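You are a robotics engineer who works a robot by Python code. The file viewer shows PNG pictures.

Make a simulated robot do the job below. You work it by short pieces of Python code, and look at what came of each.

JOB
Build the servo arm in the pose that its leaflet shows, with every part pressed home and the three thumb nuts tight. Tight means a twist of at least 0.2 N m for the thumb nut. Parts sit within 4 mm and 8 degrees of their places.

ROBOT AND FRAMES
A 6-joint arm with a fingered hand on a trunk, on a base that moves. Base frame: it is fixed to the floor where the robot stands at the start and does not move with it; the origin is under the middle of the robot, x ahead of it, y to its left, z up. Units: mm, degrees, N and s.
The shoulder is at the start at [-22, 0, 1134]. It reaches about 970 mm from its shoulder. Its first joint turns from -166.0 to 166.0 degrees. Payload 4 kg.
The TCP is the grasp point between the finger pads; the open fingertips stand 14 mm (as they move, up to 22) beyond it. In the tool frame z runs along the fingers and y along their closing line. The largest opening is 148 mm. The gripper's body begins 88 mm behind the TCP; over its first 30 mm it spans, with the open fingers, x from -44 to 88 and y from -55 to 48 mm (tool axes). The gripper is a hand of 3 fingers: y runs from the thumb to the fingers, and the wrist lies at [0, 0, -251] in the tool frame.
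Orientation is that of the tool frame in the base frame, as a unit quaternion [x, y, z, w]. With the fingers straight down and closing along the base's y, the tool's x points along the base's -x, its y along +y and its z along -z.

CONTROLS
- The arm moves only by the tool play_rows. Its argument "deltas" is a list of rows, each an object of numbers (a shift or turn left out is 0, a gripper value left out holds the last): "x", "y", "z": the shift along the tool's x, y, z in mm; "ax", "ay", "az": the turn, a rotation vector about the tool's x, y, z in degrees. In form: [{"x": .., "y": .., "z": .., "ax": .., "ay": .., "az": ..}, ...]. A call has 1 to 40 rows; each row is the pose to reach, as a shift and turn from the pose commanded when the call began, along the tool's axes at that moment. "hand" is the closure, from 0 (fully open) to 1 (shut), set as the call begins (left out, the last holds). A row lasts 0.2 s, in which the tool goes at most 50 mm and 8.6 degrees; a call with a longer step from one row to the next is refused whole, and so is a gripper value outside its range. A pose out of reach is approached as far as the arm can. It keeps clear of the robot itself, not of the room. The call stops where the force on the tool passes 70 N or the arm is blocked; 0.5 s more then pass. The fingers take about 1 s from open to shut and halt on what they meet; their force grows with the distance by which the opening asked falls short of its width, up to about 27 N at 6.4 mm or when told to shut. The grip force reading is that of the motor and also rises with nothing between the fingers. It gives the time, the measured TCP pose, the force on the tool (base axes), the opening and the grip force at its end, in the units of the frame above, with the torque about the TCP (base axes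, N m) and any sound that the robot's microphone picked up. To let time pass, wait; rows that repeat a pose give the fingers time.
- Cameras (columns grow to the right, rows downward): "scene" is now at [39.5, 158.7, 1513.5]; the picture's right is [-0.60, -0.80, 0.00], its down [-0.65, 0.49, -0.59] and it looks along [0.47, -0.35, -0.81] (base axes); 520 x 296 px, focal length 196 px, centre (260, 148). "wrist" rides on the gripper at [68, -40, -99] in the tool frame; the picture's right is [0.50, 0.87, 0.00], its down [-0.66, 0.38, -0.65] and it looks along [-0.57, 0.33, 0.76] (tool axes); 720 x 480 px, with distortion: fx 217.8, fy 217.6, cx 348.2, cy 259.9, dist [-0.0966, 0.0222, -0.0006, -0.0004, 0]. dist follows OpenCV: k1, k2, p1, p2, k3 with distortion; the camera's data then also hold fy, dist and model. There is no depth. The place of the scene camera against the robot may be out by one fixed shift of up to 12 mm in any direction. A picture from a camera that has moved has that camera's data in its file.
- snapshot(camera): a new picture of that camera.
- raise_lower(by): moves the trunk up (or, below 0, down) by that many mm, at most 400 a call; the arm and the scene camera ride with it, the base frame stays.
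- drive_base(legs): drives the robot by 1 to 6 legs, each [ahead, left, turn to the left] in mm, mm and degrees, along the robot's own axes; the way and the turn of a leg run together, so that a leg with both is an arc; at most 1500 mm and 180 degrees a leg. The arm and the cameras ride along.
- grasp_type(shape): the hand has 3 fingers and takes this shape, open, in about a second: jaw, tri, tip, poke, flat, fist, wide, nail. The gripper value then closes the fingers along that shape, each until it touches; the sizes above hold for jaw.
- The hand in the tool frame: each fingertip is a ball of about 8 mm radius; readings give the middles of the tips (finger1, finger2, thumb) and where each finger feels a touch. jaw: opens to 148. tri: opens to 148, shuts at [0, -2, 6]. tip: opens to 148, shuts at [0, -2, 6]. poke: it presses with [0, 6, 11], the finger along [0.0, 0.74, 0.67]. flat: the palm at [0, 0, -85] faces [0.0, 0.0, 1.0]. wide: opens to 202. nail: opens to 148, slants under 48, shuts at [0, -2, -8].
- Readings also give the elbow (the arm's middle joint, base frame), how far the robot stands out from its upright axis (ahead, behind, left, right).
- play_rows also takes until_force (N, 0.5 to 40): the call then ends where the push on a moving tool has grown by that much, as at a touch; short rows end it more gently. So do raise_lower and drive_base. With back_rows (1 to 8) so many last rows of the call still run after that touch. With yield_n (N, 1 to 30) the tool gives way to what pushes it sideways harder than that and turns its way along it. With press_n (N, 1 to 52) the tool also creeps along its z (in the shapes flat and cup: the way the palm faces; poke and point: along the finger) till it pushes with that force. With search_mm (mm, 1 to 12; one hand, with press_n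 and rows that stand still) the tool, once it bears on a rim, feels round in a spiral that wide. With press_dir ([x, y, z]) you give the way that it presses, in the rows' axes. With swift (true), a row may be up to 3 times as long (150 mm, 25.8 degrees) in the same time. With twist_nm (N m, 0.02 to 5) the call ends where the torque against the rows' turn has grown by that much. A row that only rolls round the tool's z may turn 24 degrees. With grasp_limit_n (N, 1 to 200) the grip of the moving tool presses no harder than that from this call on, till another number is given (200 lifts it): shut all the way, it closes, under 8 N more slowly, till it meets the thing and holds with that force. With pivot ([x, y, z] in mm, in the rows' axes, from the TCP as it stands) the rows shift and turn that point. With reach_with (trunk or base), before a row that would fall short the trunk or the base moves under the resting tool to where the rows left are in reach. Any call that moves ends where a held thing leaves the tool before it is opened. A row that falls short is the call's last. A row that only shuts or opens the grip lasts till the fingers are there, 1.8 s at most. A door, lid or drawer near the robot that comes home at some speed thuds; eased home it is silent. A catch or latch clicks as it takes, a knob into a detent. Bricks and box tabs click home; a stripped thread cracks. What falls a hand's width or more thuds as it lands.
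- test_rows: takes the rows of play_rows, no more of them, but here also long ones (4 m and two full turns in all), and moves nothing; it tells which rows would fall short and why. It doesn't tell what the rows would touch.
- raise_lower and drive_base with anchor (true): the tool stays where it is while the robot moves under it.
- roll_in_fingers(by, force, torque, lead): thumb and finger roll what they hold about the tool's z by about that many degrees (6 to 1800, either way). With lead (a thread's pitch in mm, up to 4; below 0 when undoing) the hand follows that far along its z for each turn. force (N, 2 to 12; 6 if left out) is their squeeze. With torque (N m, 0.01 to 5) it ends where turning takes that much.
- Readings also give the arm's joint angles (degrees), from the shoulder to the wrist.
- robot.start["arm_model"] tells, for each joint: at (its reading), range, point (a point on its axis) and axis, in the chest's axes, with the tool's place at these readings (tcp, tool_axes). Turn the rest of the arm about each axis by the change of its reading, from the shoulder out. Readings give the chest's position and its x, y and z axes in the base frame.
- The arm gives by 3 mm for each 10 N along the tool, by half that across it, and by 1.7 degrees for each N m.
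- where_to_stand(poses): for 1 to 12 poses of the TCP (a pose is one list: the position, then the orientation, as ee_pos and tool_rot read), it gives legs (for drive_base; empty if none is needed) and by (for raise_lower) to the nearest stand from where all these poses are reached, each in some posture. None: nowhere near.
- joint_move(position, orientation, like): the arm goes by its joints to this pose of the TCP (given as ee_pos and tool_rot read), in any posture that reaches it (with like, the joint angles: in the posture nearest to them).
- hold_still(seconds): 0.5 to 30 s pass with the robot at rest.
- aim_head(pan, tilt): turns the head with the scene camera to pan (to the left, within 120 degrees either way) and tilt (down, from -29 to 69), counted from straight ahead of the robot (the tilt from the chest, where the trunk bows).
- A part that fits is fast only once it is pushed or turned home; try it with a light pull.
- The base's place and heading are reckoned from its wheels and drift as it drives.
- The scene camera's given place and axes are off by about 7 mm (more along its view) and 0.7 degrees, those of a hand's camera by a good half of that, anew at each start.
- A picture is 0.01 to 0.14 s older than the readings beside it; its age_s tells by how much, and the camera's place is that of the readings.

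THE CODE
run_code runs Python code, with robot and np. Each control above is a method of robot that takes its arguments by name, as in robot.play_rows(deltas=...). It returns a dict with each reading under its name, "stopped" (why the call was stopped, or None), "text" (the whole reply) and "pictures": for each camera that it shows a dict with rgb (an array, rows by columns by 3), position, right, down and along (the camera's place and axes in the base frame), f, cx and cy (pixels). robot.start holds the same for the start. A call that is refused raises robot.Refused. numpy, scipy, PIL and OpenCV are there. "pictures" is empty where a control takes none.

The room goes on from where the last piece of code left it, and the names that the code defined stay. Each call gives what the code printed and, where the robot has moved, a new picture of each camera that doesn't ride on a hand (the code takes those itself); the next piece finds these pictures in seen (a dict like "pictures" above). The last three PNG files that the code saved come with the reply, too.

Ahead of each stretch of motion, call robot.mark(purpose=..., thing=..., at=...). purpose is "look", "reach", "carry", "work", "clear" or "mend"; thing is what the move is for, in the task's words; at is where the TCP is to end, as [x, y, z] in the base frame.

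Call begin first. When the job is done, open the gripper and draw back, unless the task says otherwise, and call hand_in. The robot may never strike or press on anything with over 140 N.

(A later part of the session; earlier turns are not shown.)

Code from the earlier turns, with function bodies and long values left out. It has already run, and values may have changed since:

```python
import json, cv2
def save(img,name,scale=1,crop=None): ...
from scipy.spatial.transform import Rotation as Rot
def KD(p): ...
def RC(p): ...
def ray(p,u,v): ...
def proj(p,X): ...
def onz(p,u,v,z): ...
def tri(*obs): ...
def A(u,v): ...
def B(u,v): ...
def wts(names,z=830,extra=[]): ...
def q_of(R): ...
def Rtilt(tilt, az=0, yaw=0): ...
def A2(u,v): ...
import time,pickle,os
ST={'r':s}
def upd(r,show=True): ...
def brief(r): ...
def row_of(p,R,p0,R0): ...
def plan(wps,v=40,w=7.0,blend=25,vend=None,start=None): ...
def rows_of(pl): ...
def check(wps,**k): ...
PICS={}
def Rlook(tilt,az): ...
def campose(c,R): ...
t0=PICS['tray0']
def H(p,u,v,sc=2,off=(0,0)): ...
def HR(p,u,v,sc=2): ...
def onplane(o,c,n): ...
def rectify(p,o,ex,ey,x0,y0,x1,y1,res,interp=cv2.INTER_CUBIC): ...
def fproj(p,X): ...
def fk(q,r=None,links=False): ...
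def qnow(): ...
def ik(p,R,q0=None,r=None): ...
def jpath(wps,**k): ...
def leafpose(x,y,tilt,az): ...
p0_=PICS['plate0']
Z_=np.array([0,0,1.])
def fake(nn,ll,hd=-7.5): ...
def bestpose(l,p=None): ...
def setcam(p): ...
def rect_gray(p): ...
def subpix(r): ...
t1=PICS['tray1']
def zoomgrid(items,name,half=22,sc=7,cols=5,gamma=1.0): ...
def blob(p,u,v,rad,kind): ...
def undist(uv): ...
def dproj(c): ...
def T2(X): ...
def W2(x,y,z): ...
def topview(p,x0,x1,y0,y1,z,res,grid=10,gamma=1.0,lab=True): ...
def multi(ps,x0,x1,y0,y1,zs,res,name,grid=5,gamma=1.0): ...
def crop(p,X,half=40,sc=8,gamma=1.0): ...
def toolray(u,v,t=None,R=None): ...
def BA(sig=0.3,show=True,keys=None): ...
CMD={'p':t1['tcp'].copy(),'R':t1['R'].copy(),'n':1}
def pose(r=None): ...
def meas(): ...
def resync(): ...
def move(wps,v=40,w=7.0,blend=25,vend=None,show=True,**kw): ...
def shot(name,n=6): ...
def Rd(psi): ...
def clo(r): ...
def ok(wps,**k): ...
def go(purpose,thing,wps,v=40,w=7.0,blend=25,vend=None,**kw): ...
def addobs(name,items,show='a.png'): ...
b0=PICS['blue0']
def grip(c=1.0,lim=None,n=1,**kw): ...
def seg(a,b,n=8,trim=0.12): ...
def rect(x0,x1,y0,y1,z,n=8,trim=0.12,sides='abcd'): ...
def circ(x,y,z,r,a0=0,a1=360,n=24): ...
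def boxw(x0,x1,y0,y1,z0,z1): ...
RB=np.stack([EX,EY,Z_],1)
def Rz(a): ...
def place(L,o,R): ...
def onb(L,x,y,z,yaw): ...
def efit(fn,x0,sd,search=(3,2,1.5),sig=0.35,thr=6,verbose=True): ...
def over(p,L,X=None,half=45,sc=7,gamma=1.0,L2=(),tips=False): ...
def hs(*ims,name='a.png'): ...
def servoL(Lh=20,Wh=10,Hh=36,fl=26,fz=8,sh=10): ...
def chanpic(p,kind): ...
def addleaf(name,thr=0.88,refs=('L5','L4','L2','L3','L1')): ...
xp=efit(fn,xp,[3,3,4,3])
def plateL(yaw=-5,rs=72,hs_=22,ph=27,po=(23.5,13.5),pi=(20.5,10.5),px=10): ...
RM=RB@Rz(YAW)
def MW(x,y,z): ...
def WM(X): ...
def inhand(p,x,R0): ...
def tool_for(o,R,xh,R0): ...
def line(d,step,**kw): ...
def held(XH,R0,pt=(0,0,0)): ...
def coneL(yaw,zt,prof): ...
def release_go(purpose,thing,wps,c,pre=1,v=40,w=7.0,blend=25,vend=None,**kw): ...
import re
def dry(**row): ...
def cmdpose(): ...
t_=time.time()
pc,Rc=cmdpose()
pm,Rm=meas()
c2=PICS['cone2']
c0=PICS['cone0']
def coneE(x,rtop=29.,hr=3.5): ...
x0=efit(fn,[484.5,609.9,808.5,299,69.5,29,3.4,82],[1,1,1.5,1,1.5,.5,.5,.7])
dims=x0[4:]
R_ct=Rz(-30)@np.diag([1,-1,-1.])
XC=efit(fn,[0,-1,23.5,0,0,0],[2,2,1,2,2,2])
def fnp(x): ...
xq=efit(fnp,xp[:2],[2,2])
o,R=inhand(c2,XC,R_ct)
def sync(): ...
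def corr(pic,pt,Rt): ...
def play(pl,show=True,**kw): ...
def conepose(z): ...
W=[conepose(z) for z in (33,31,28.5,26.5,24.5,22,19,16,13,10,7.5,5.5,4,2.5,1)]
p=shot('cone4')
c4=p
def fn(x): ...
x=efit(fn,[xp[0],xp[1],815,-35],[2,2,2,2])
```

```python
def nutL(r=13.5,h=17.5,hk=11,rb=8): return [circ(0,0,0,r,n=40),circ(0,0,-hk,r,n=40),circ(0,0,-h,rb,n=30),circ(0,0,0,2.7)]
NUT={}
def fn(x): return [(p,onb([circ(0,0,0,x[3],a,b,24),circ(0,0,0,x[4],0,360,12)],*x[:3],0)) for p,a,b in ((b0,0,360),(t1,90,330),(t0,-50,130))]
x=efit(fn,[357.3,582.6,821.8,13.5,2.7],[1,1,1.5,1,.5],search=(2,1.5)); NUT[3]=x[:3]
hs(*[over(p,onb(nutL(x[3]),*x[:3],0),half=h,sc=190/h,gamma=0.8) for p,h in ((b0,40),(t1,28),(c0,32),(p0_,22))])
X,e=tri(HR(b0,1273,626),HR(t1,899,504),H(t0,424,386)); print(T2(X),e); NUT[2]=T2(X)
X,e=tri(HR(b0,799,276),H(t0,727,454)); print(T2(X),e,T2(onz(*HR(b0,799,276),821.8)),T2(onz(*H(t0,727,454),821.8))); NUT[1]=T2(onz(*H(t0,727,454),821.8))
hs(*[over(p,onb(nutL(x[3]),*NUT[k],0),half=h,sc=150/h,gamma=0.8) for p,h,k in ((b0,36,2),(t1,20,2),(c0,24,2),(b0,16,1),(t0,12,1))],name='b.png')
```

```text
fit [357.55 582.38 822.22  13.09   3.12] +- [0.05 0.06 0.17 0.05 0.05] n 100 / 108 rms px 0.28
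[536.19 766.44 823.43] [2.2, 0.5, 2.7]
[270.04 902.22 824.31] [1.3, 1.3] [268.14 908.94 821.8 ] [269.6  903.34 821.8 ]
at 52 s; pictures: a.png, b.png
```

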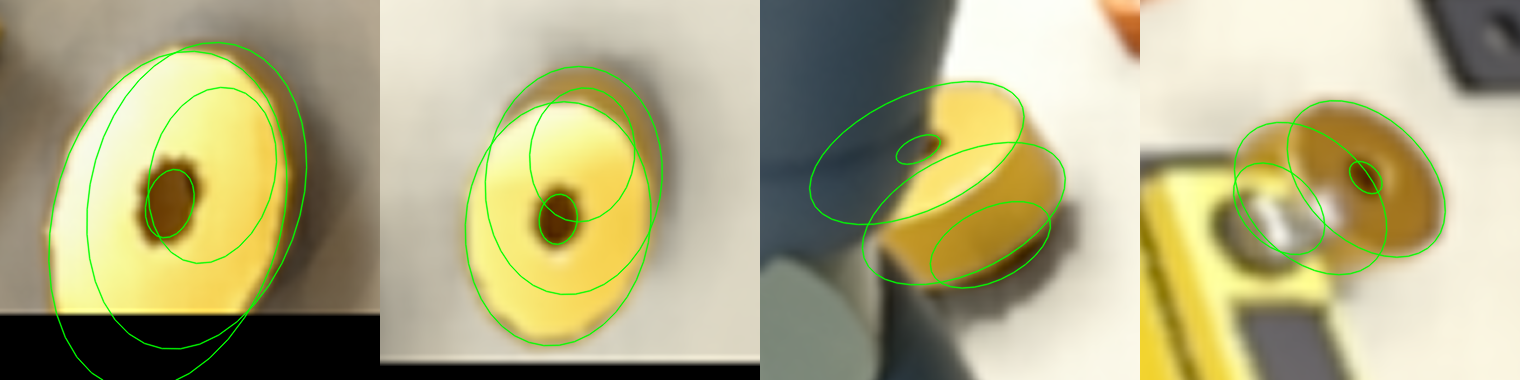

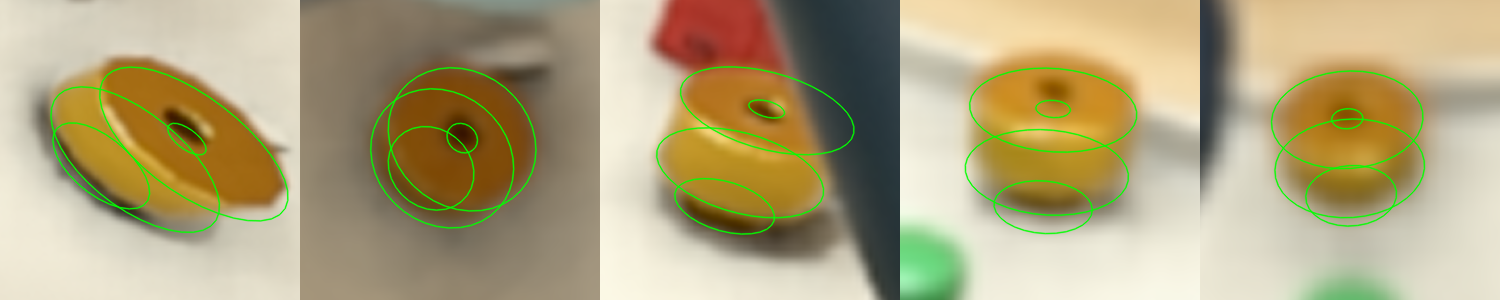

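```python
multi([b0,p0_,t0],250,380,525,620,[841,834],4,'a.png')
```

```text
at 52 s; pictures: a.png
```

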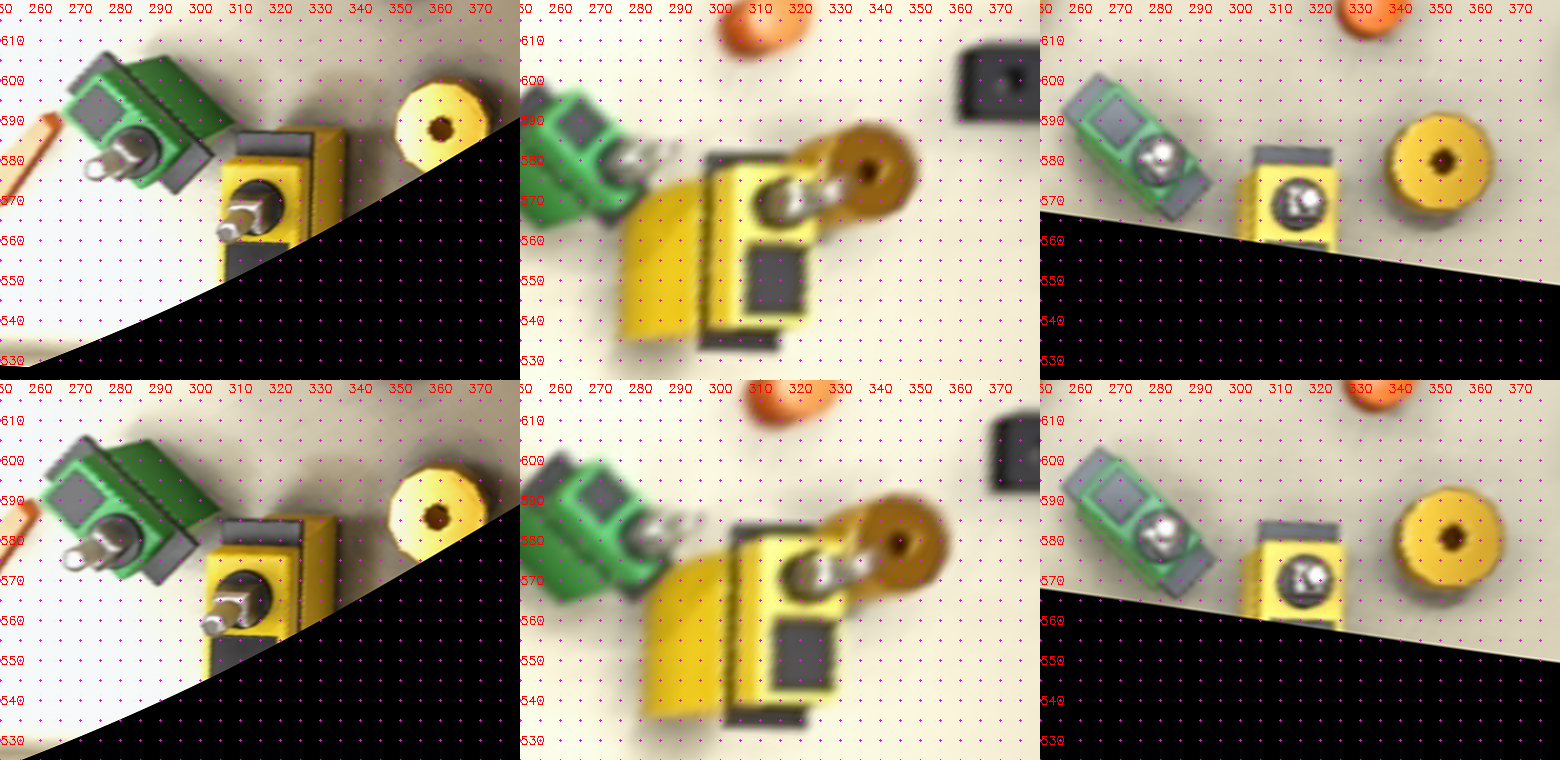

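```python
def shape(sh):
    r=upd(robot.grasp_type(shape=sh),False); print(sh,r['fingertips'],r['opening'],r['stopped']); return r
robot.mark(purpose='clear',thing='cone',at=list(pose()[0]))
shape('tip'); p_,R_=sync()
Cn=W2(*NUT[3])
go('reach','thumb nut',[(p_+[0,0,85],R_),(Cn+W2(-70,0,100),Rd(15))],blend=25,vend=25,show=False)
go('reach','thumb nut',[(Cn+W2(0,0,85),Rd(15)),(Cn+[0,0,22],Rd(15))],blend=20,v=25,vend=8,hand=clo(27))
p=shot('n3a');hs(over(p,onb(nutL(13,18,12),*NUT[3],0),X=p['tcp'],half=150,sc=3.5,tips=True))
```

```text
tip [[69.5, 40.6, 6.8], [-69.7, 40.8, 7.3], [0.7, -80.4, 6.9]] 143.2 None
t 57.5 bench [357.52 581.69 842.67] off [-0.04 -0.69 -1.55] [-0.02  0.23  0.1 ] F [ 0.31 -0.06  0.3 ] T [-0.    0.02  0.02] open 41.4 gf 0.2
    fingertips: [[18.0, 11.2, 4.4], [-18.1, 11.0, 4.7], [0.0, -28.6, 5.3]]
    joint angles: [9.0, 30.7, 0.0, 123.0, 4.0, 19.4, -117.9]
at 58 s; pictures: scene, a.png
```

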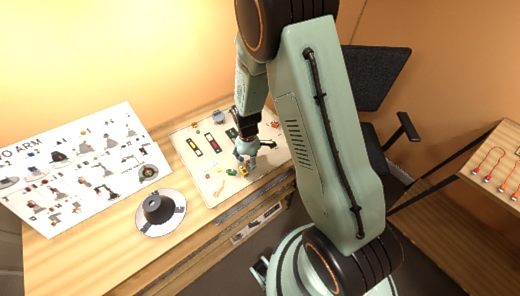

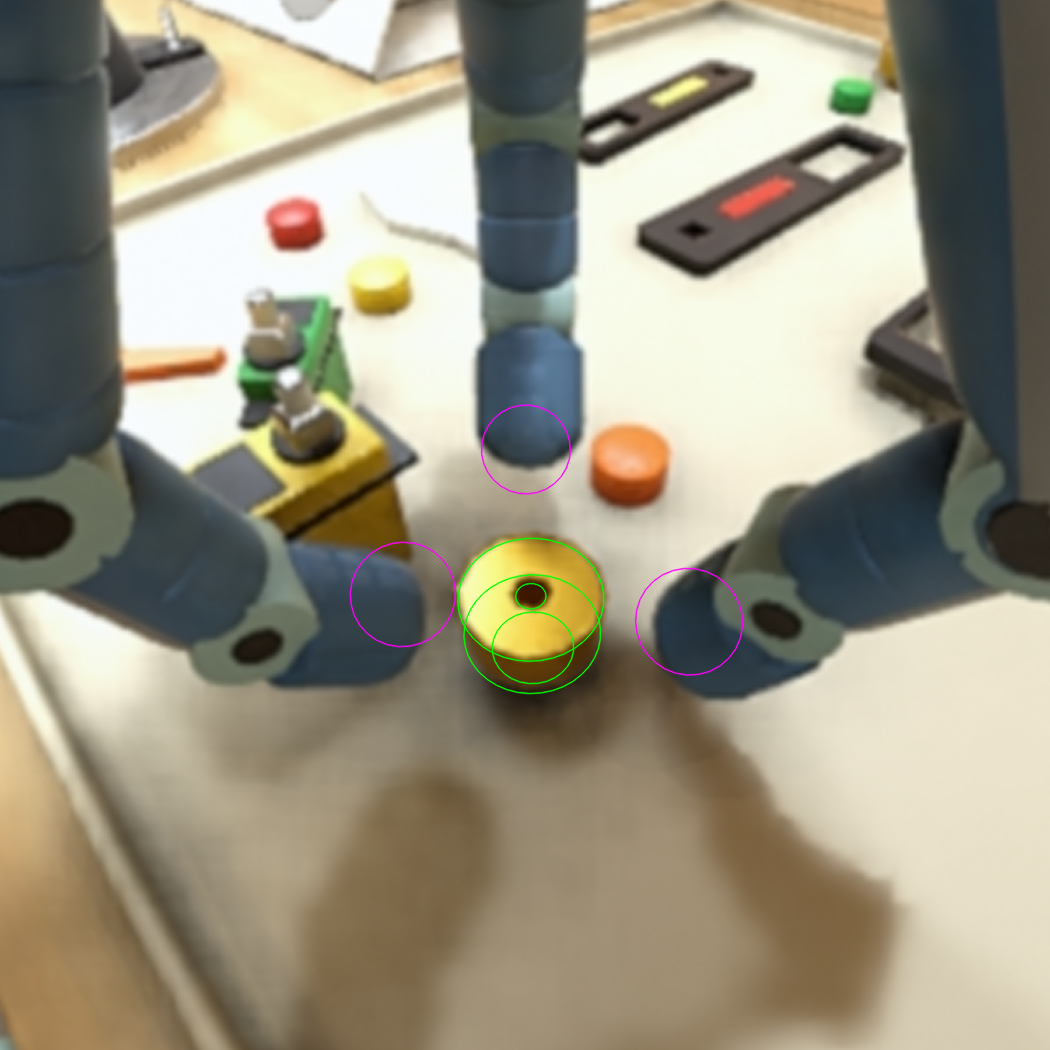

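```python
def still(t=0.5):
    r=upd(robot.hold_still(seconds=t),False); p,R=meas()
    print('bench',T2(p),'off',T2(p-CMD['p']),'F',T2(np.array(r['wrist_force'])),'T',T2(np.array(r['torque'])),'open',r['opening'],'gf',r['grip_force'],r['fingertips'],r.get('touch')); return r
still()
p=shot('n3a')
def fitnut(p,x0,arc=(0,360)):
    def fn(x): return [(p,onb([circ(0,0,0,13.05,*arc,30),circ(0,0,0,3.1,0,360,12)],*x[:3],0))]
    return efit(fn,x0,[2,2,0.3],search=(3,2,1.5))
x=fitnut(p,NUT[3]); print('in tool',p['R'].T@(W2(*x)-p['tcp']))
hs(over(p,onb(nutL(13,18,12),*x,0),X=p['tcp'],half=100,sc=5,tips=True))
```

```text
bench [357.6  581.75 842.77] off [ 0.05 -0.62 -1.45] F [0.59 0.08 0.6 ] T [ 0.02  0.   -0.02] open 38.7 gf 0.1 [[23.3, 13.9, 4.5], [-23.6, 13.3, 4.6], [0.0, -26.9, 6.5]] None
fit [357.2  583.16 822.18] +- [0.13 0.12 0.25] n 42 / 42 rms px 0.22
in tool [-1.34 -0.03 20.8 ]
at 58 s; pictures: scene, a.png
```

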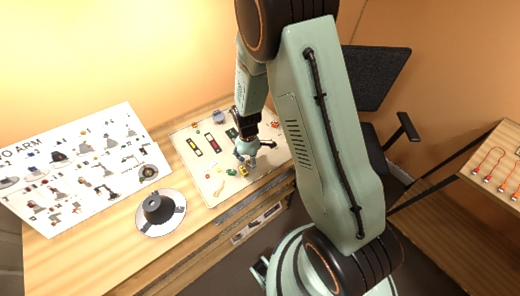

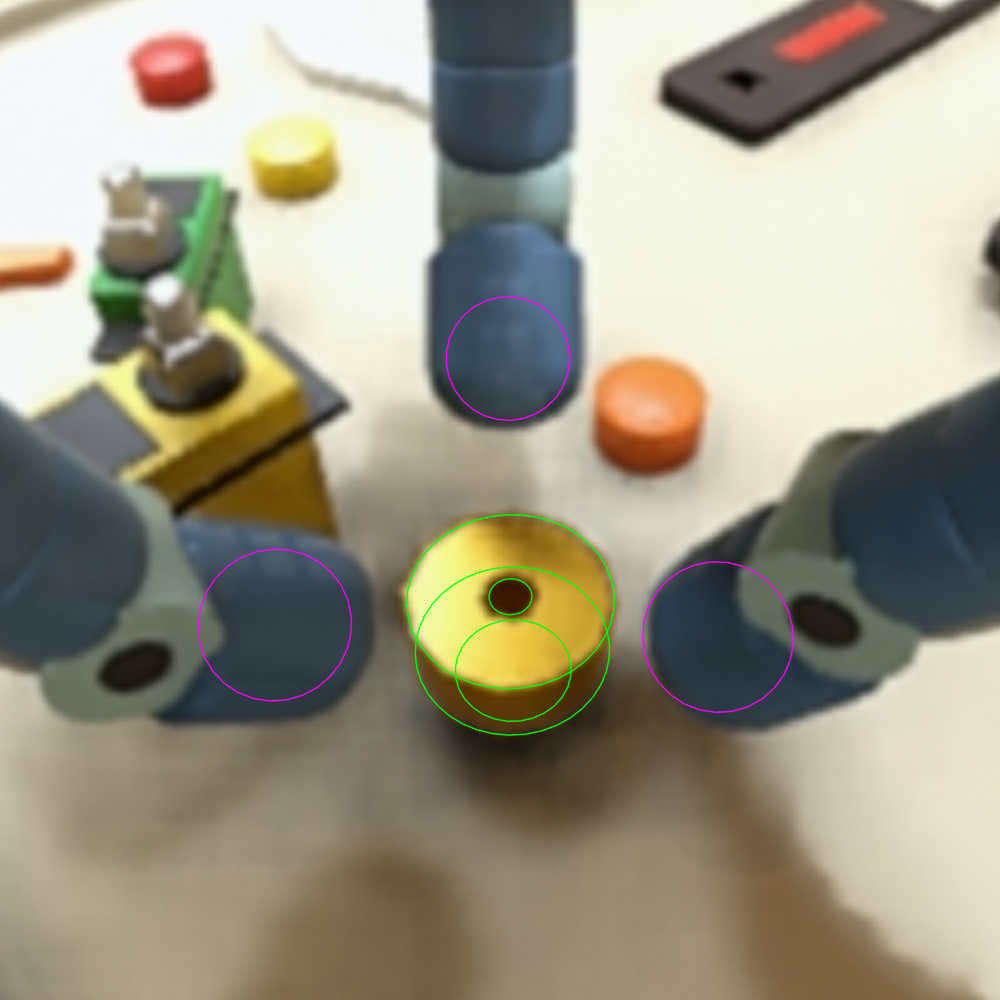

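```python
pt,Rt=corr(p,W2(*x)+[0,0,0.0],p['R'])
go('reach','thumb nut',[(pt,Rt)],v=14,vend=4)
r=grip(1.0,lim=10)
p=shot('n3b')
x2=fitnut(p,x,(230,330)); print('in tool',p['R'].T@(W2(*x2)-p['tcp']))
hs(over(p,onb(nutL(13,18,12),*x2,0),X=p['tcp'],half=80,sc=6,tips=True))
```

```text
t 59.1 bench [357.03 582.97 822.67] off [-0.13 -0.73 -0.75] [0.02 0.21 0.18] F [ 0.59  0.88 -0.4 ] T [ 0.01 -0.01  0.  ] open 38.6 gf 0.1
    fingertips: [[23.2, 12.8, 5.6], [-22.6, 13.1, 6.1], [0.0, -26.9, 6.5]]
    joint angles: [8.8, 33.8, 0.0, 122.2, 4.4, 17.0, -118.3]
t 60.3 bench [356.96 582.44 822.62] off [-0.21 -1.25 -0.8 ] [-0.02  0.22  0.18] F [ 0.32  0.65 -0.2 ] T [0.   0.   0.05] open 22.3 gf 6.6
    mean force: [0.19, 0.12, 0.41]
    fingertips: [[16.8, 9.8, 5.7], [-16.5, 9.0, 4.9], [-0.4, -18.0, 6.0]]
    touch: [[12.1, 6.5, 5.6], [-11.5, 8.0, 4.4], [1.8, -12.1, 6.5]]
    joint angles: [8.8, 33.8, 0.0, 122.3, 4.4, 17.0, -118.3]
fit [355.27 582.14 822.15] +- [0.18 0.12 0.27] n 42 / 42 rms px 0.27
in tool [0.08 1.42 0.46]
at 60 s; pictures: scene, a.png
```

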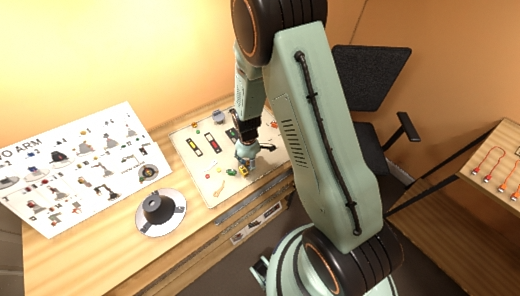

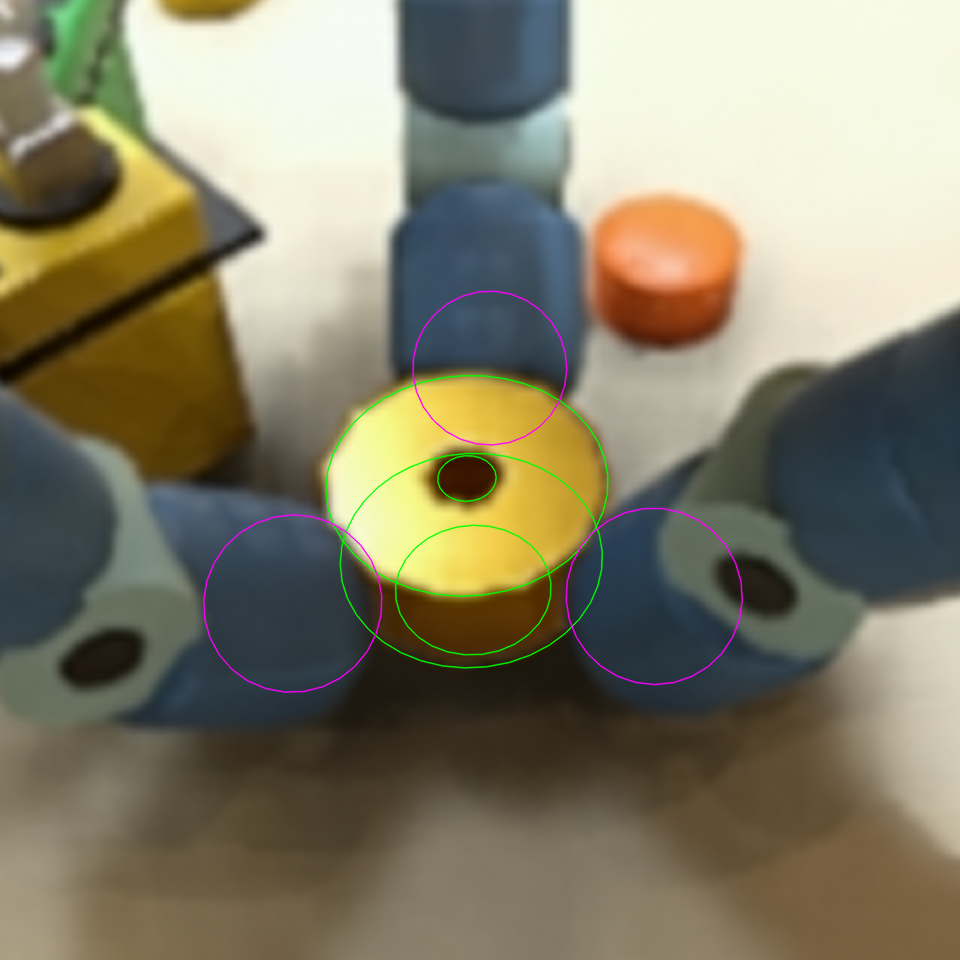

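```python
YAW=-5.2; MC=W2(-4.75,610.55,810.2); RM=RB@Rz(YAW)
def stud(a,z): return MW(72*np.cos(np.radians(a)),72*np.sin(np.radians(a)),z)
p_,R_=sync(); Rp=Rd(-35.2)
go('carry','thumb nut',[(p_+[0,0,70],R_),(stud(330,84)+W2(25,0,0),Rp),(stud(330,47),Rp)],blend=22,vend=6)
p=shot('n3c')
x2=fitnut(p,T2(p['tcp']+p['R']@[0,1,0.5]),(180,300)); XN=p['R'].T@(W2(*x2)-p['tcp']); print('in tool',XN)
def fnp(x): return [(p,onb([circ(0,0,0,xp[3],-125,-40,30),circ(0,0,0,xp[3],-20,15,14)],x[0],x[1],xp[2],0))]
xq=efit(fnp,xp[:2],[2,2])
hs(over(p,onb(nutL(13,18,12),*x2,0)+fnp(xq)[0][1],X=p['tcp']+[0,0,-20],half=110,sc=5,L2=[l-W2(*xp[:3])+W2(*xq,xp[2]) for l in plateL(YAW)[:6]]))
```

```text
t 63.1 bench [ 54.96 568.98 856.53] off [ 0.87 -0.06 -0.67] [-0.   -0.14  0.  ] F [ 0.25  0.44 -0.3 ] T [-0.03  0.04  0.01] open 21.8 gf 10.2
    fingertips: [[16.1, 10.0, 4.5], [-16.5, 9.0, 4.9], [0.5, -16.9, 5.7]]
    touch: [[11.8, 6.5, 5.0], [-11.4, 7.3, 5.3], [2.2, -11.9, 5.3]]
    joint angles: [-31.6, 33.7, 0.0, 113.3, -8.4, 27.3, -16.1]
fit [ 53.04 569.73 856.66] +- [0.08 0.2  0.28] n 33 / 42 rms px 0.26
in tool [0.24 1.93 0.29]
fit [ -4.63 610.38] +- [0.1  0.05] n 36 / 44 rms px 0.29
at 63 s; pictures: scene, a.png
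```

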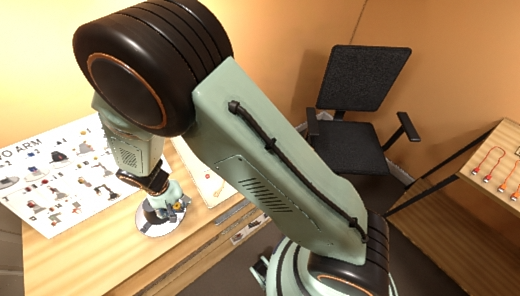

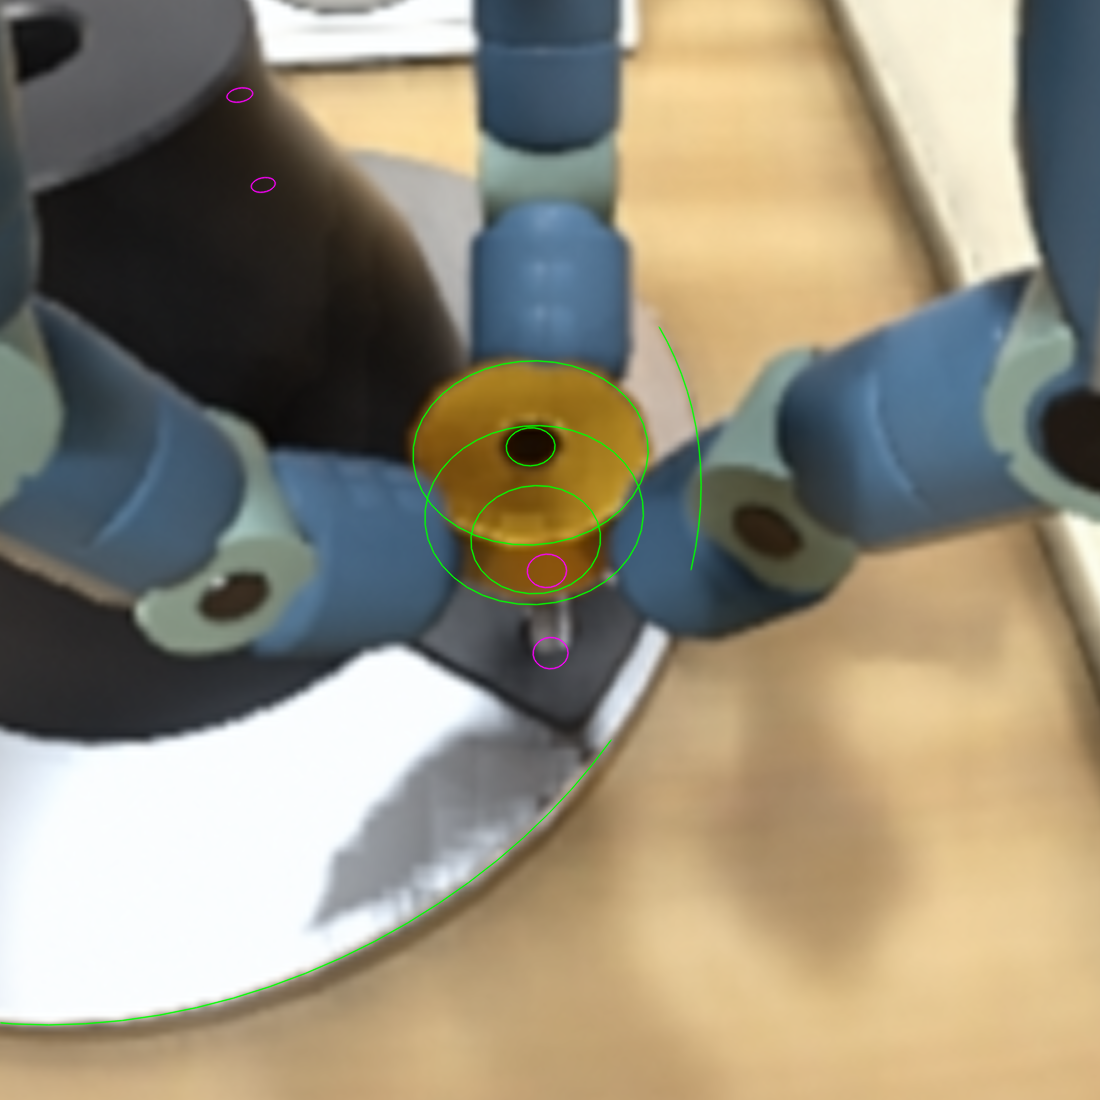

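```python
dq=W2(xq[0],xq[1],810.2)-MC
def nutpose(z,a=330): return corr(p,stud(a,z)+dq-Rp@XN,Rp)
W=[nutpose(z) for z in np.r_[44.5,42.5,np.arange(41,22,-1.5)]]
robot.mark(purpose='carry',thing='thumb nut',at=list(nutpose(34)[0]))
r=play(W,until_force=3)
print('nut top in model',held(np.r_[XN,0,0,0],np.eye(3)),WM(stud(330,22)))
p=shot('n3d')
hs(over(p,place(nutL(13,18,12),p['tcp']+p['R']@XN,RB),X=p['tcp']+[0,0,-10],half=110,sc=5,L2=plateL(YAW)[:6]))
```

```text
t 66.4 bench [ 56.18 568.61 837.82] off [ 0.87 -0.4  -0.1 ] [ 0.01 -0.22 -0.04] F [ 0.78  0.2  -1.7 ] T [-0.01  0.01  0.  ] open 21.6 gf 10.7
    fingertips: [[16.7, 8.8, 5.0], [-14.0, 8.6, 4.8], [0.5, -16.9, 5.7]]
    touch: [[12.1, 7.4, 5.6], [-10.4, 8.1, 5.3], [1.5, -11.6, 5.2]]
    joint angles: [-31.2, 36.0, 0.0, 113.3, -8.9, 24.9, -15.8]
    stopped in row 14: the force on the tool changed by as much as was asked; the commanded pose now lies on the row's line, as far along as the tool got
nut top in model [ 62.69 -35.49  27.33] [ 62.35 -36.    22.  ]
at 66 s; pictures: scene, a.png
```

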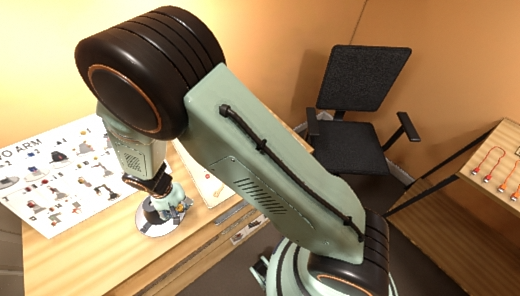

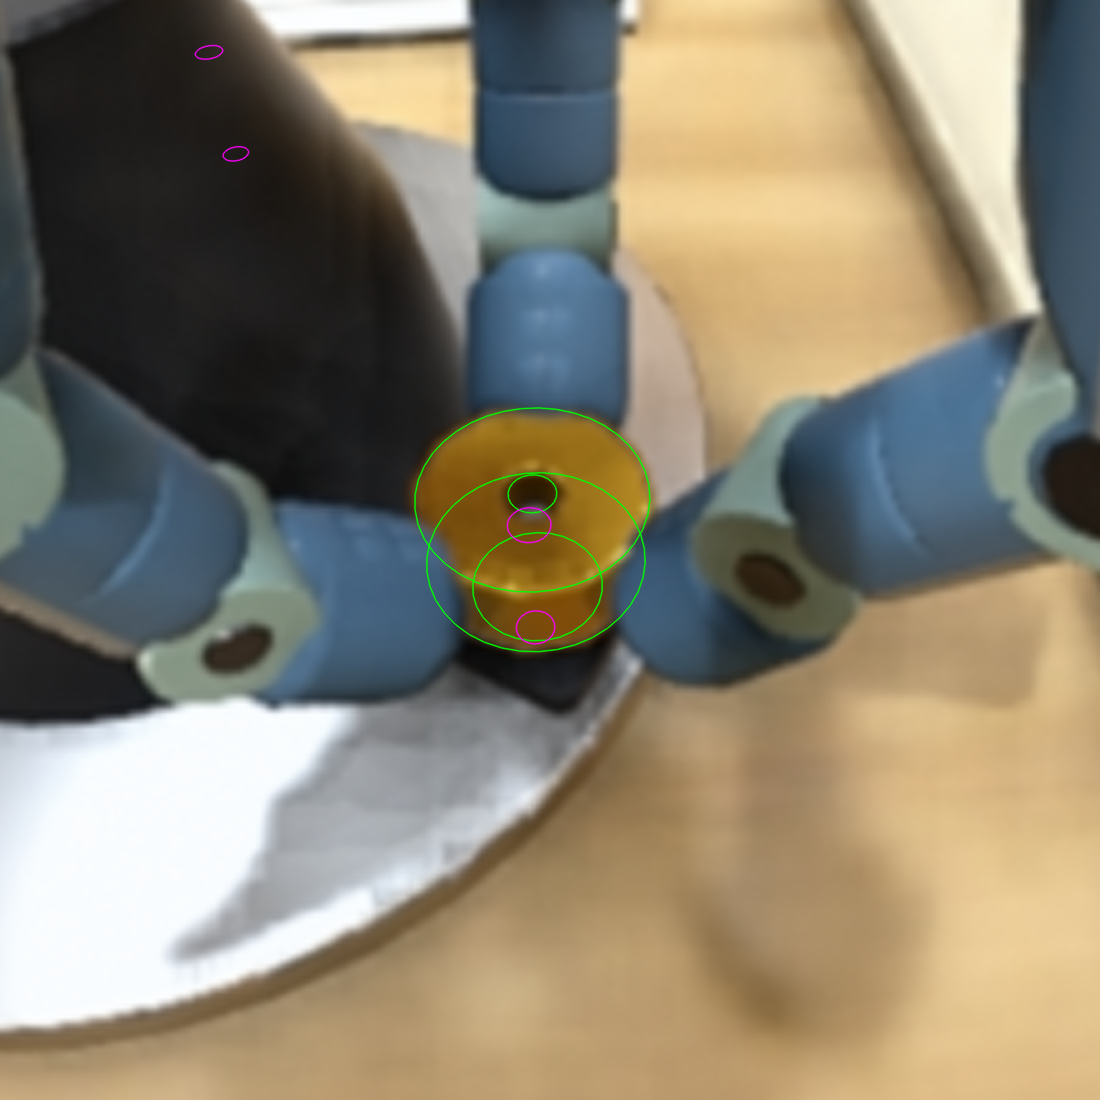

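```python
robot.mark(purpose='work',thing='thumb nut',at=list(nutpose(23)[0]))
def roll(**k):
    r=upd(robot.roll_in_fingers(**k),False); p,R=meas()
    print('t',r['time_s'],'TCP in model',WM(p),'yaw',Rot.from_matrix(R@Rd(0).T).as_rotvec(degrees=True),'F',T2(np.array(r['wrist_force'])),'T',T2(np.array(r['torque'])),'open',r['opening'],'gf',r['grip_force'])
    known=('time_s','ee_pos','tool_rot','wrist_force','torque:','opening','grip_force','shape','elbow','trunk travel','robot x','stands out','chest','head pan','joints allow')
    for l in r['text'].split('\n'):
        if not l.startswith(known): print('   ',l)
    return r
r=roll(by=22,force=8,torque=0.25,lead=1.5)
p=shot('n3e')
hs(over(PICS['n3d'],[],X=p['tcp'],half=70,sc=5),over(p,[],X=p['tcp'],half=70,sc=5))
```

```text
t 72.1 TCP in model [ 64.61 -36.93  28.11] yaw [  0.03   0.08 -56.89] F [ 0.96 -1.89  1.  ] T [-0.03  0.05  0.04] open 30.7 gf 0.0
    mean force: [-0.74, -0.79, 0.28]
    fingertips: [[20.3, 10.8, 6.2], [-19.7, 10.8, 5.2], [0.4, -22.0, 6.0]]
    touch: [[34.0, 26.5, -4.5], -, -]
    joint angles: [-31.2, 35.9, 0.0, 113.5, -8.6, 24.8, 5.6]
    fingers rolled: 22.0
    strokes: 1
at 72 s; pictures: scene, a.png
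```

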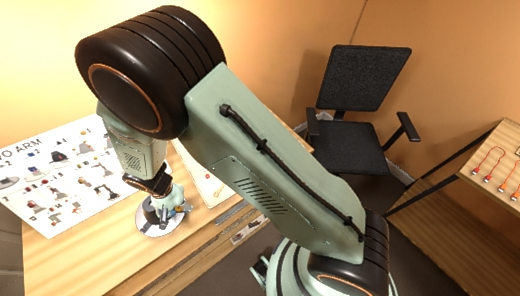

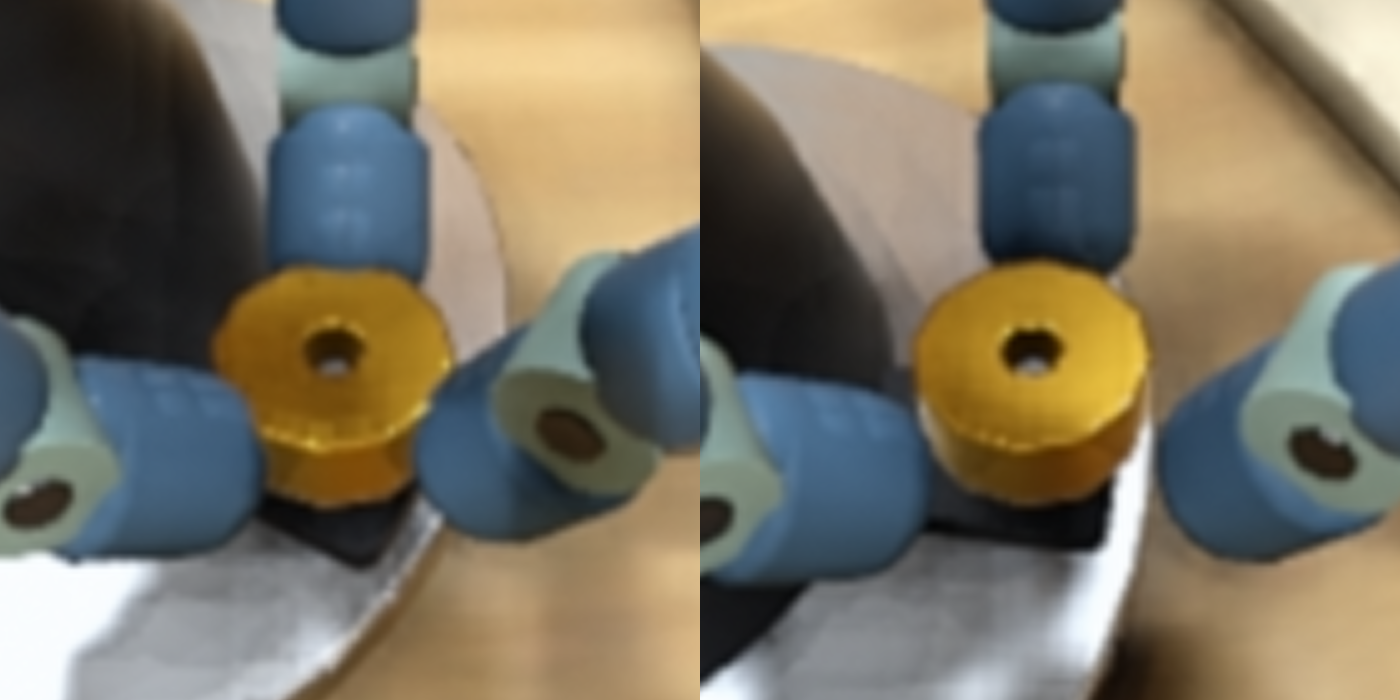

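```python
e1=np.array([0.866,0.5,0]); n1=np.array([0.5,-0.866,0])
def fingerview(p,which,off,res=5):
    # side view of finger1 or the thumb, in the plane 'off' mm to the camera's side of it
    er,nn=(e1,n1) if which=='f1' else (np.array([0,-1.,0]),np.array([1.,0,0]))
    o=p['tcp']+p['R']@(nn*off); im=np.ascontiguousarray(rectify(p,o,p['R']@er,p['R']@Z_,0,-70,75,25,res))
    im=np.ascontiguousarray((255*(im/255.)**0.7).astype(np.uint8))
    for a in range(0,75,10):
        for b in range(-70,25,10): cv2.circle(im,(a*res,(b+70)*res),2,(255,0,255),-1)
    t=p['tips'][0 if which=='f1' else 2]; cv2.circle(im,(int(t@er*res),int((t[2]+70)*res)),8*res,(0,255,0),1)
    return im
t0['tips']=np.array(t0['tips']);p0_['tips']=np.array(p0_['tips'])
save(np.vstack([np.hstack([fingerview(p,w_,9) for p in (t0,PICS['n3b'],PICS['n3e'],p0_)]) for w_ in('f1','th')]),'a.png')
print([p['tips'].tolist() for p in (t0,PICS['n3b'],PICS['n3e'])])
```

```text
[[[17.5, 9.4, 5.7], [-16.7, 10.0, 5.9], [0.2, -18.6, 6.3]], [[16.8, 9.8, 5.7], [-16.5, 9.0, 4.9], [-0.4, -18.0, 6.0]], [[20.3, 10.8, 6.2], [-19.7, 10.8, 5.2], [0.4, -22.0, 6.0]]]
at 72 s; pictures: a.png
```

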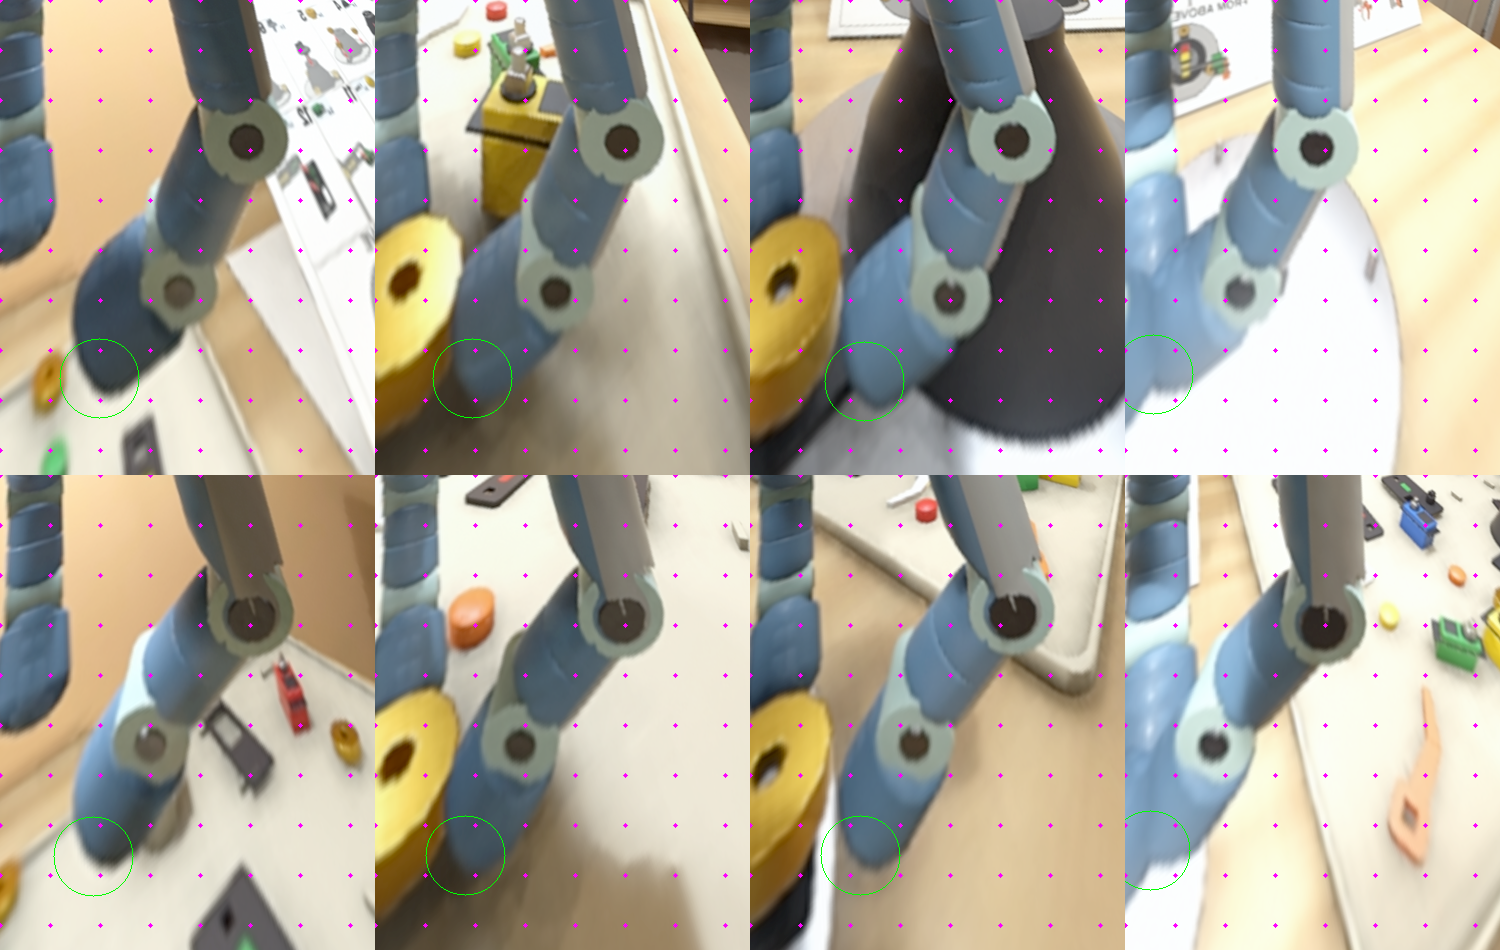

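```python
CZ=[-1,0,10,21,33,45,56,68,74];CR=[51,51,49.7,47,43.3,38.8,34.3,29,29]
prof_pts=np.c_[np.interp(np.linspace(0,74,150),CZ,CR),np.linspace(0,74,150)]
prof_pts=np.vstack([prof_pts,np.c_[np.linspace(0,29,30),np.full(30,74)]])
def fingerpts(r,thumb):
    # surface points in (radial, side, z) for tip-centre radius r (valid about 8..35)
    tip=np.array([r,5.7]); dip=np.array([r+11,-16.]) if thumb else np.array([r+16.7,-11.5]); pip=np.array([49.5+(r-19.3)*0.85,-42.])
    an=np.linspace(0,2*np.pi,16,endpoint=False);C=np.c_[np.cos(an),np.sin(an)];P=[]
    for c,rad,hw in [(tip+(dip-tip)*t,5.8+1.7*t,4+5*min(1,2.2*t)) for t in np.linspace(0,1,5)]+[(dip+(pip-dip)*t,7.5+t,9) for t in np.linspace(0,1,5)]+[(pip+np.array([-8,-40])*t,8.5,10) for t in (.3,.6,1)]:
        for sd_ in(-hw,0,hw): q=c+rad*C; P.append(np.c_[q[:,0],np.full(16,sd_),q[:,1]])
    return np.vstack(P)
def handpts(r):
    out=[]
    for a,th in((30,0),(150,0),(270,1)): out.append(fingerpts(r,th)@Rz(a).T)
    return np.vstack(out)
def conegap(pt,Rt,r):
    Q=WM(pt+handpts(r)@Rt.T);rr=np.hypot(Q[:,0],Q[:,1])
    d=np.hypot(rr[:,None]-prof_pts[:,0],Q[:,2,None]-prof_pts[:,1]).min(1); ins=(Q[:,2]<74)&(rr<np.interp(Q[:,2],CZ,CR))
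    return np.where(ins,-d,d).min()
pm,Rm=meas();print('now',conegap(pm,Rm,23))
for z in (28,25.5):
  for off in (0,1.5):
    for r in (18.5,21.5):
        psis=np.arange(-200,-0,1.)
        g=np.array([conegap(stud(330,z)+off*(Rd(ps)@[0,-1,0]),Rd(ps),r) for ps in psis])>0.7
        e=np.flatnonzero(np.diff(np.r_[0,g,0])); print(z,off,r,[(psis[a],psis[b-1],b-a-1) for a,b in zip(e[::2],e[1::2])])
```

```text
now -3.2824814890344354
28 0 18.5 [(np.float64(-175.0), np.float64(-141.0), np.int64(34)), (np.float64(-49.0), np.float64(-21.0), np.int64(28))]
28 0 21.5 [(np.float64(-171.0), np.float64(-143.0), np.int64(28)), (np.float64(-48.0), np.float64(-23.0), np.int64(25))]
28 1.5 18.5 [(np.float64(-173.0), np.float64(-143.0), np.int64(30)), (np.float64(-51.0), np.float64(-19.0), np.int64(32))]
28 1.5 21.5 [(np.float64(-170.0), np.float64(-145.0), np.int64(25)), (np.float64(-50.0), np.float64(-20.0), np.int64(30))]
25.5 0 18.5 [(np.float64(-173.0), np.float64(-143.0), np.int64(30)), (np.float64(-48.0), np.float64(-23.0), np.int64(25))]
25.5 0 21.5 [(np.float64(-169.0), np.float64(-144.0), np.int64(25)), (np.float64(-46.0), np.float64(-24.0), np.int64(22))]
25.5 1.5 18.5 [(np.float64(-171.0), np.float64(-145.0), np.int64(26)), (np.float64(-50.0), np.float64(-20.0), np.int64(30))]
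25.5 1.5 21.5 [(np.float64(-168.0), np.float64(-146.0), np.int64(22)), (np.float64(-49.0), np.float64(-22.0), np.int64(27))]
at 72 s; pictures: none, as the robot has not moved
```

```python
def lean(R,tilt,dirn):
    """lean the hand (its wrist end) towards bench angle dirn"""
    d=W2(np.cos(np.radians(dirn)),np.sin(np.radians(dirn)),0); return Rot.from_rotvec(np.cross(Z_,d)*np.radians(tilt)).as_matrix()@R
TIP=np.array([0,-5.5,5.3])
def crankpose(a,R,ang,zt,e=8.5):
    c=stud(a,zt+6)+e*W2(np.cos(np.radians(ang)),np.sin(np.radians(ang)),0); return c-R@TIP,R
for a,psi,tilt,dirn in [(330,-35,0,0),(330,-35,12,-35),(330,-20,15,-20),(330,-10,18,-10),(330,0,18,0),(210,-155,15,-155),(90,85,10,85)]:
    R=lean(Rd(psi),tilt,dirn)
    g=min(conegap(*crankpose(a,R,an,23),7) for an in range(0,360,30))
    q,e=ik(*crankpose(a,R,0,25)); print(a,psi,tilt,round(g,1),q)
```

```text
330 -35 0 -1.5 [-30.92  35.04 113.06  -8.26  26.08 -17.01]
330 -35 12 1.0 [-27.83  31.79 122.52  14.55   9.1  -42.  ]
330 -20 15 -1.4 [-25.15  31.91 122.88  43.16  11.2  -87.36]
330 -10 18 -2.2 [ -22.71   32.38  122.6    55.41   15.17 -111.24]
330 0 18 -4.0 [ -21.91   33.14  120.39   47.71   19.21 -113.8 ]
210 -155 15 1.7 [-47.41  46.41  91.01 -26.55  46.89 132.12]
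90 85 10 0.5 [ -27.39   50.91   76.5     2.54   54.82 -149.34]
at 72 s; pictures: none, as the robot has not moved
```

```python
p_,R_=sync(); off=meas()[0]-p_; print(T2(off))
Rk=lean(Rd(-35.2),13,-35.2)
P1=crankpose(330,Rk,-35,27.3+7)
go('work','thumb nut',[(p_+[0,0,8],Rd(-40)),(P1[0]+W2(0,0,3),Rk)],v=14,w=7,blend=4,vend=8,show=False)
pl=[crankpose(330,Rk,-35,27.3+z) for z in (9,8,7,6,5,4,3,2,1,0,-1,-2,-3,-4)]
r=play(pl,hand=1.0,until_force=3)
pm,Rm=meas(); print('thumb tip in model',WM(pm+Rm@np.array(r['fingertips'][2])))
p=shot('n3f'); hs(over(p,[],X=p['tcp'],half=110,sc=4.5,tips=True))
```

```text
[ 0.51 -0.9   0.1 ]
t 75.9 bench [ 58.08 565.65 854.43] off [ 0.31 -0.55  0.87] [-0.14  0.   -0.23] F [-0.59  0.63  0.2 ] T [-0.02 -0.   -0.01] open 0.0 gf 10.1
    fingertips: [[5.4, 3.5, 6.9], [-5.7, 4.4, 6.0], [-0.9, -4.4, 5.8]]
    joint angles: [-28.0, 30.4, 0.0, 124.2, 19.2, 8.1, -46.0]
    stopped in row 9: the force on the tool changed by as much as was asked; the commanded pose now lies on the row's line, as far along as the tool got
thumb tip in model [ 69.67 -39.76  37.59]
at 76 s; pictures: scene, a.png
```

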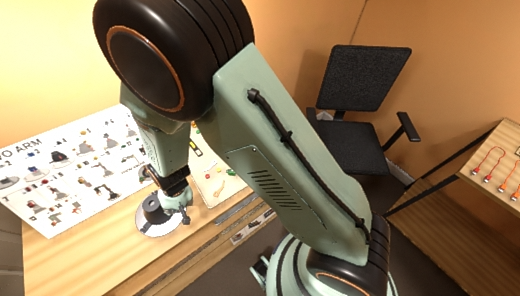

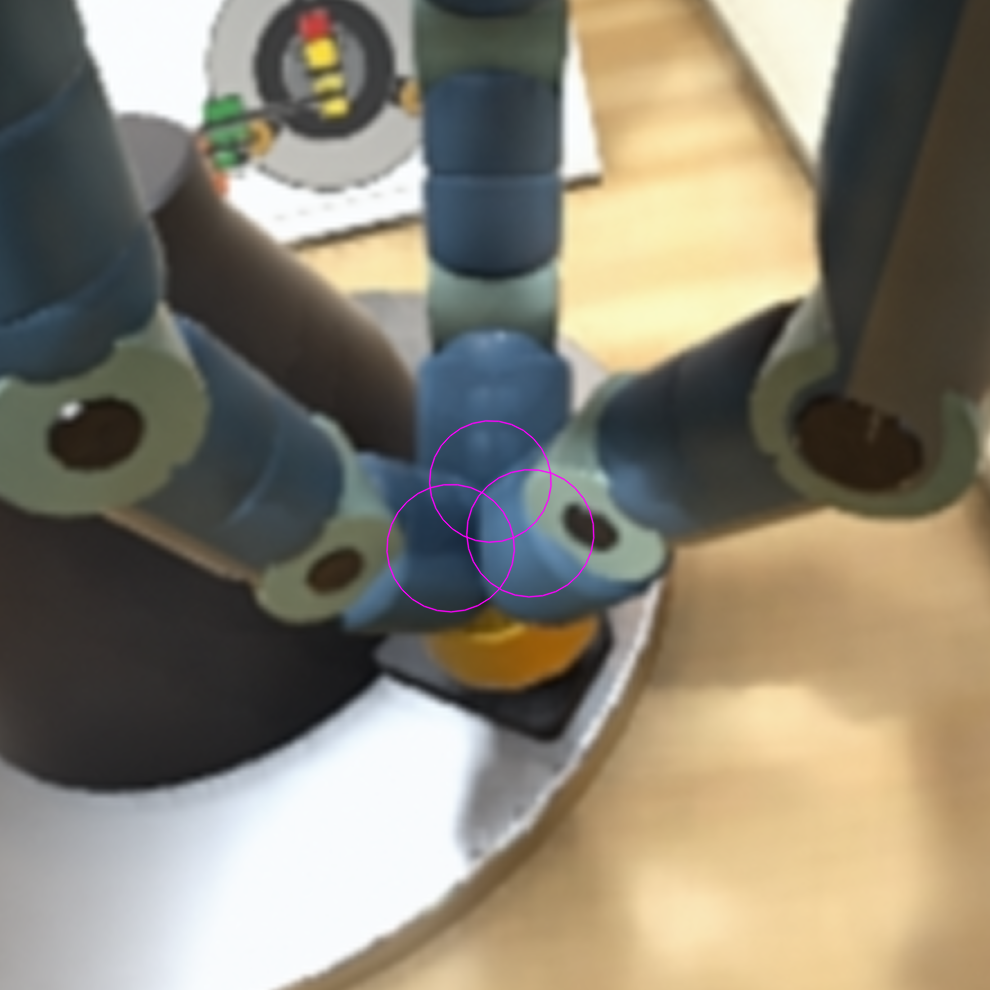

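```python
def tdir(d): return [float(v) for v in pose()[1].T@np.array(d,float)]
r=play([pose()]*3,press_n=5,press_dir=tdir([0,0,-1]))
pm,Rm=meas(); print('tips in model',WM(pm+np.array(r['fingertips'])@Rm.T)-WM(stud(330,0)))
print([None if not isinstance(t,list) else WM(pm+Rm@np.array(t))-WM(stud(330,0)) for t in r.get('touch',[])])
p=shot('n3g'); hs(over(p,place(nutL(13,18,12),stud(330,27.3),RB),X=p['tcp'],half=110,sc=4.5,tips=True))
```

```text
t 76.7 bench [ 57.81 565.95 852.63] off [0.27 0.31 1.42] [-0.11  0.01 -0.18] F [-0.7 -0.8  5. ] T [-0.04 -0.02  0.01] open 0.0 gf 10.3
    mean force: [-0.44, -0.39, 2.58]
    fingertips: [[4.9, 4.8, 6.7], [-7.2, 4.7, 6.5], [-0.9, -4.4, 5.8]]
    joint angles: [-28.0, 30.6, 0.0, 124.1, 19.5, 8.0, -46.4]
tips in model [[-3.82 -3.88 36.98]
 [ 2.38  6.51 37.13]
 [ 7.02 -3.48 35.79]]
[]
at 77 s; pictures: scene, a.png
```

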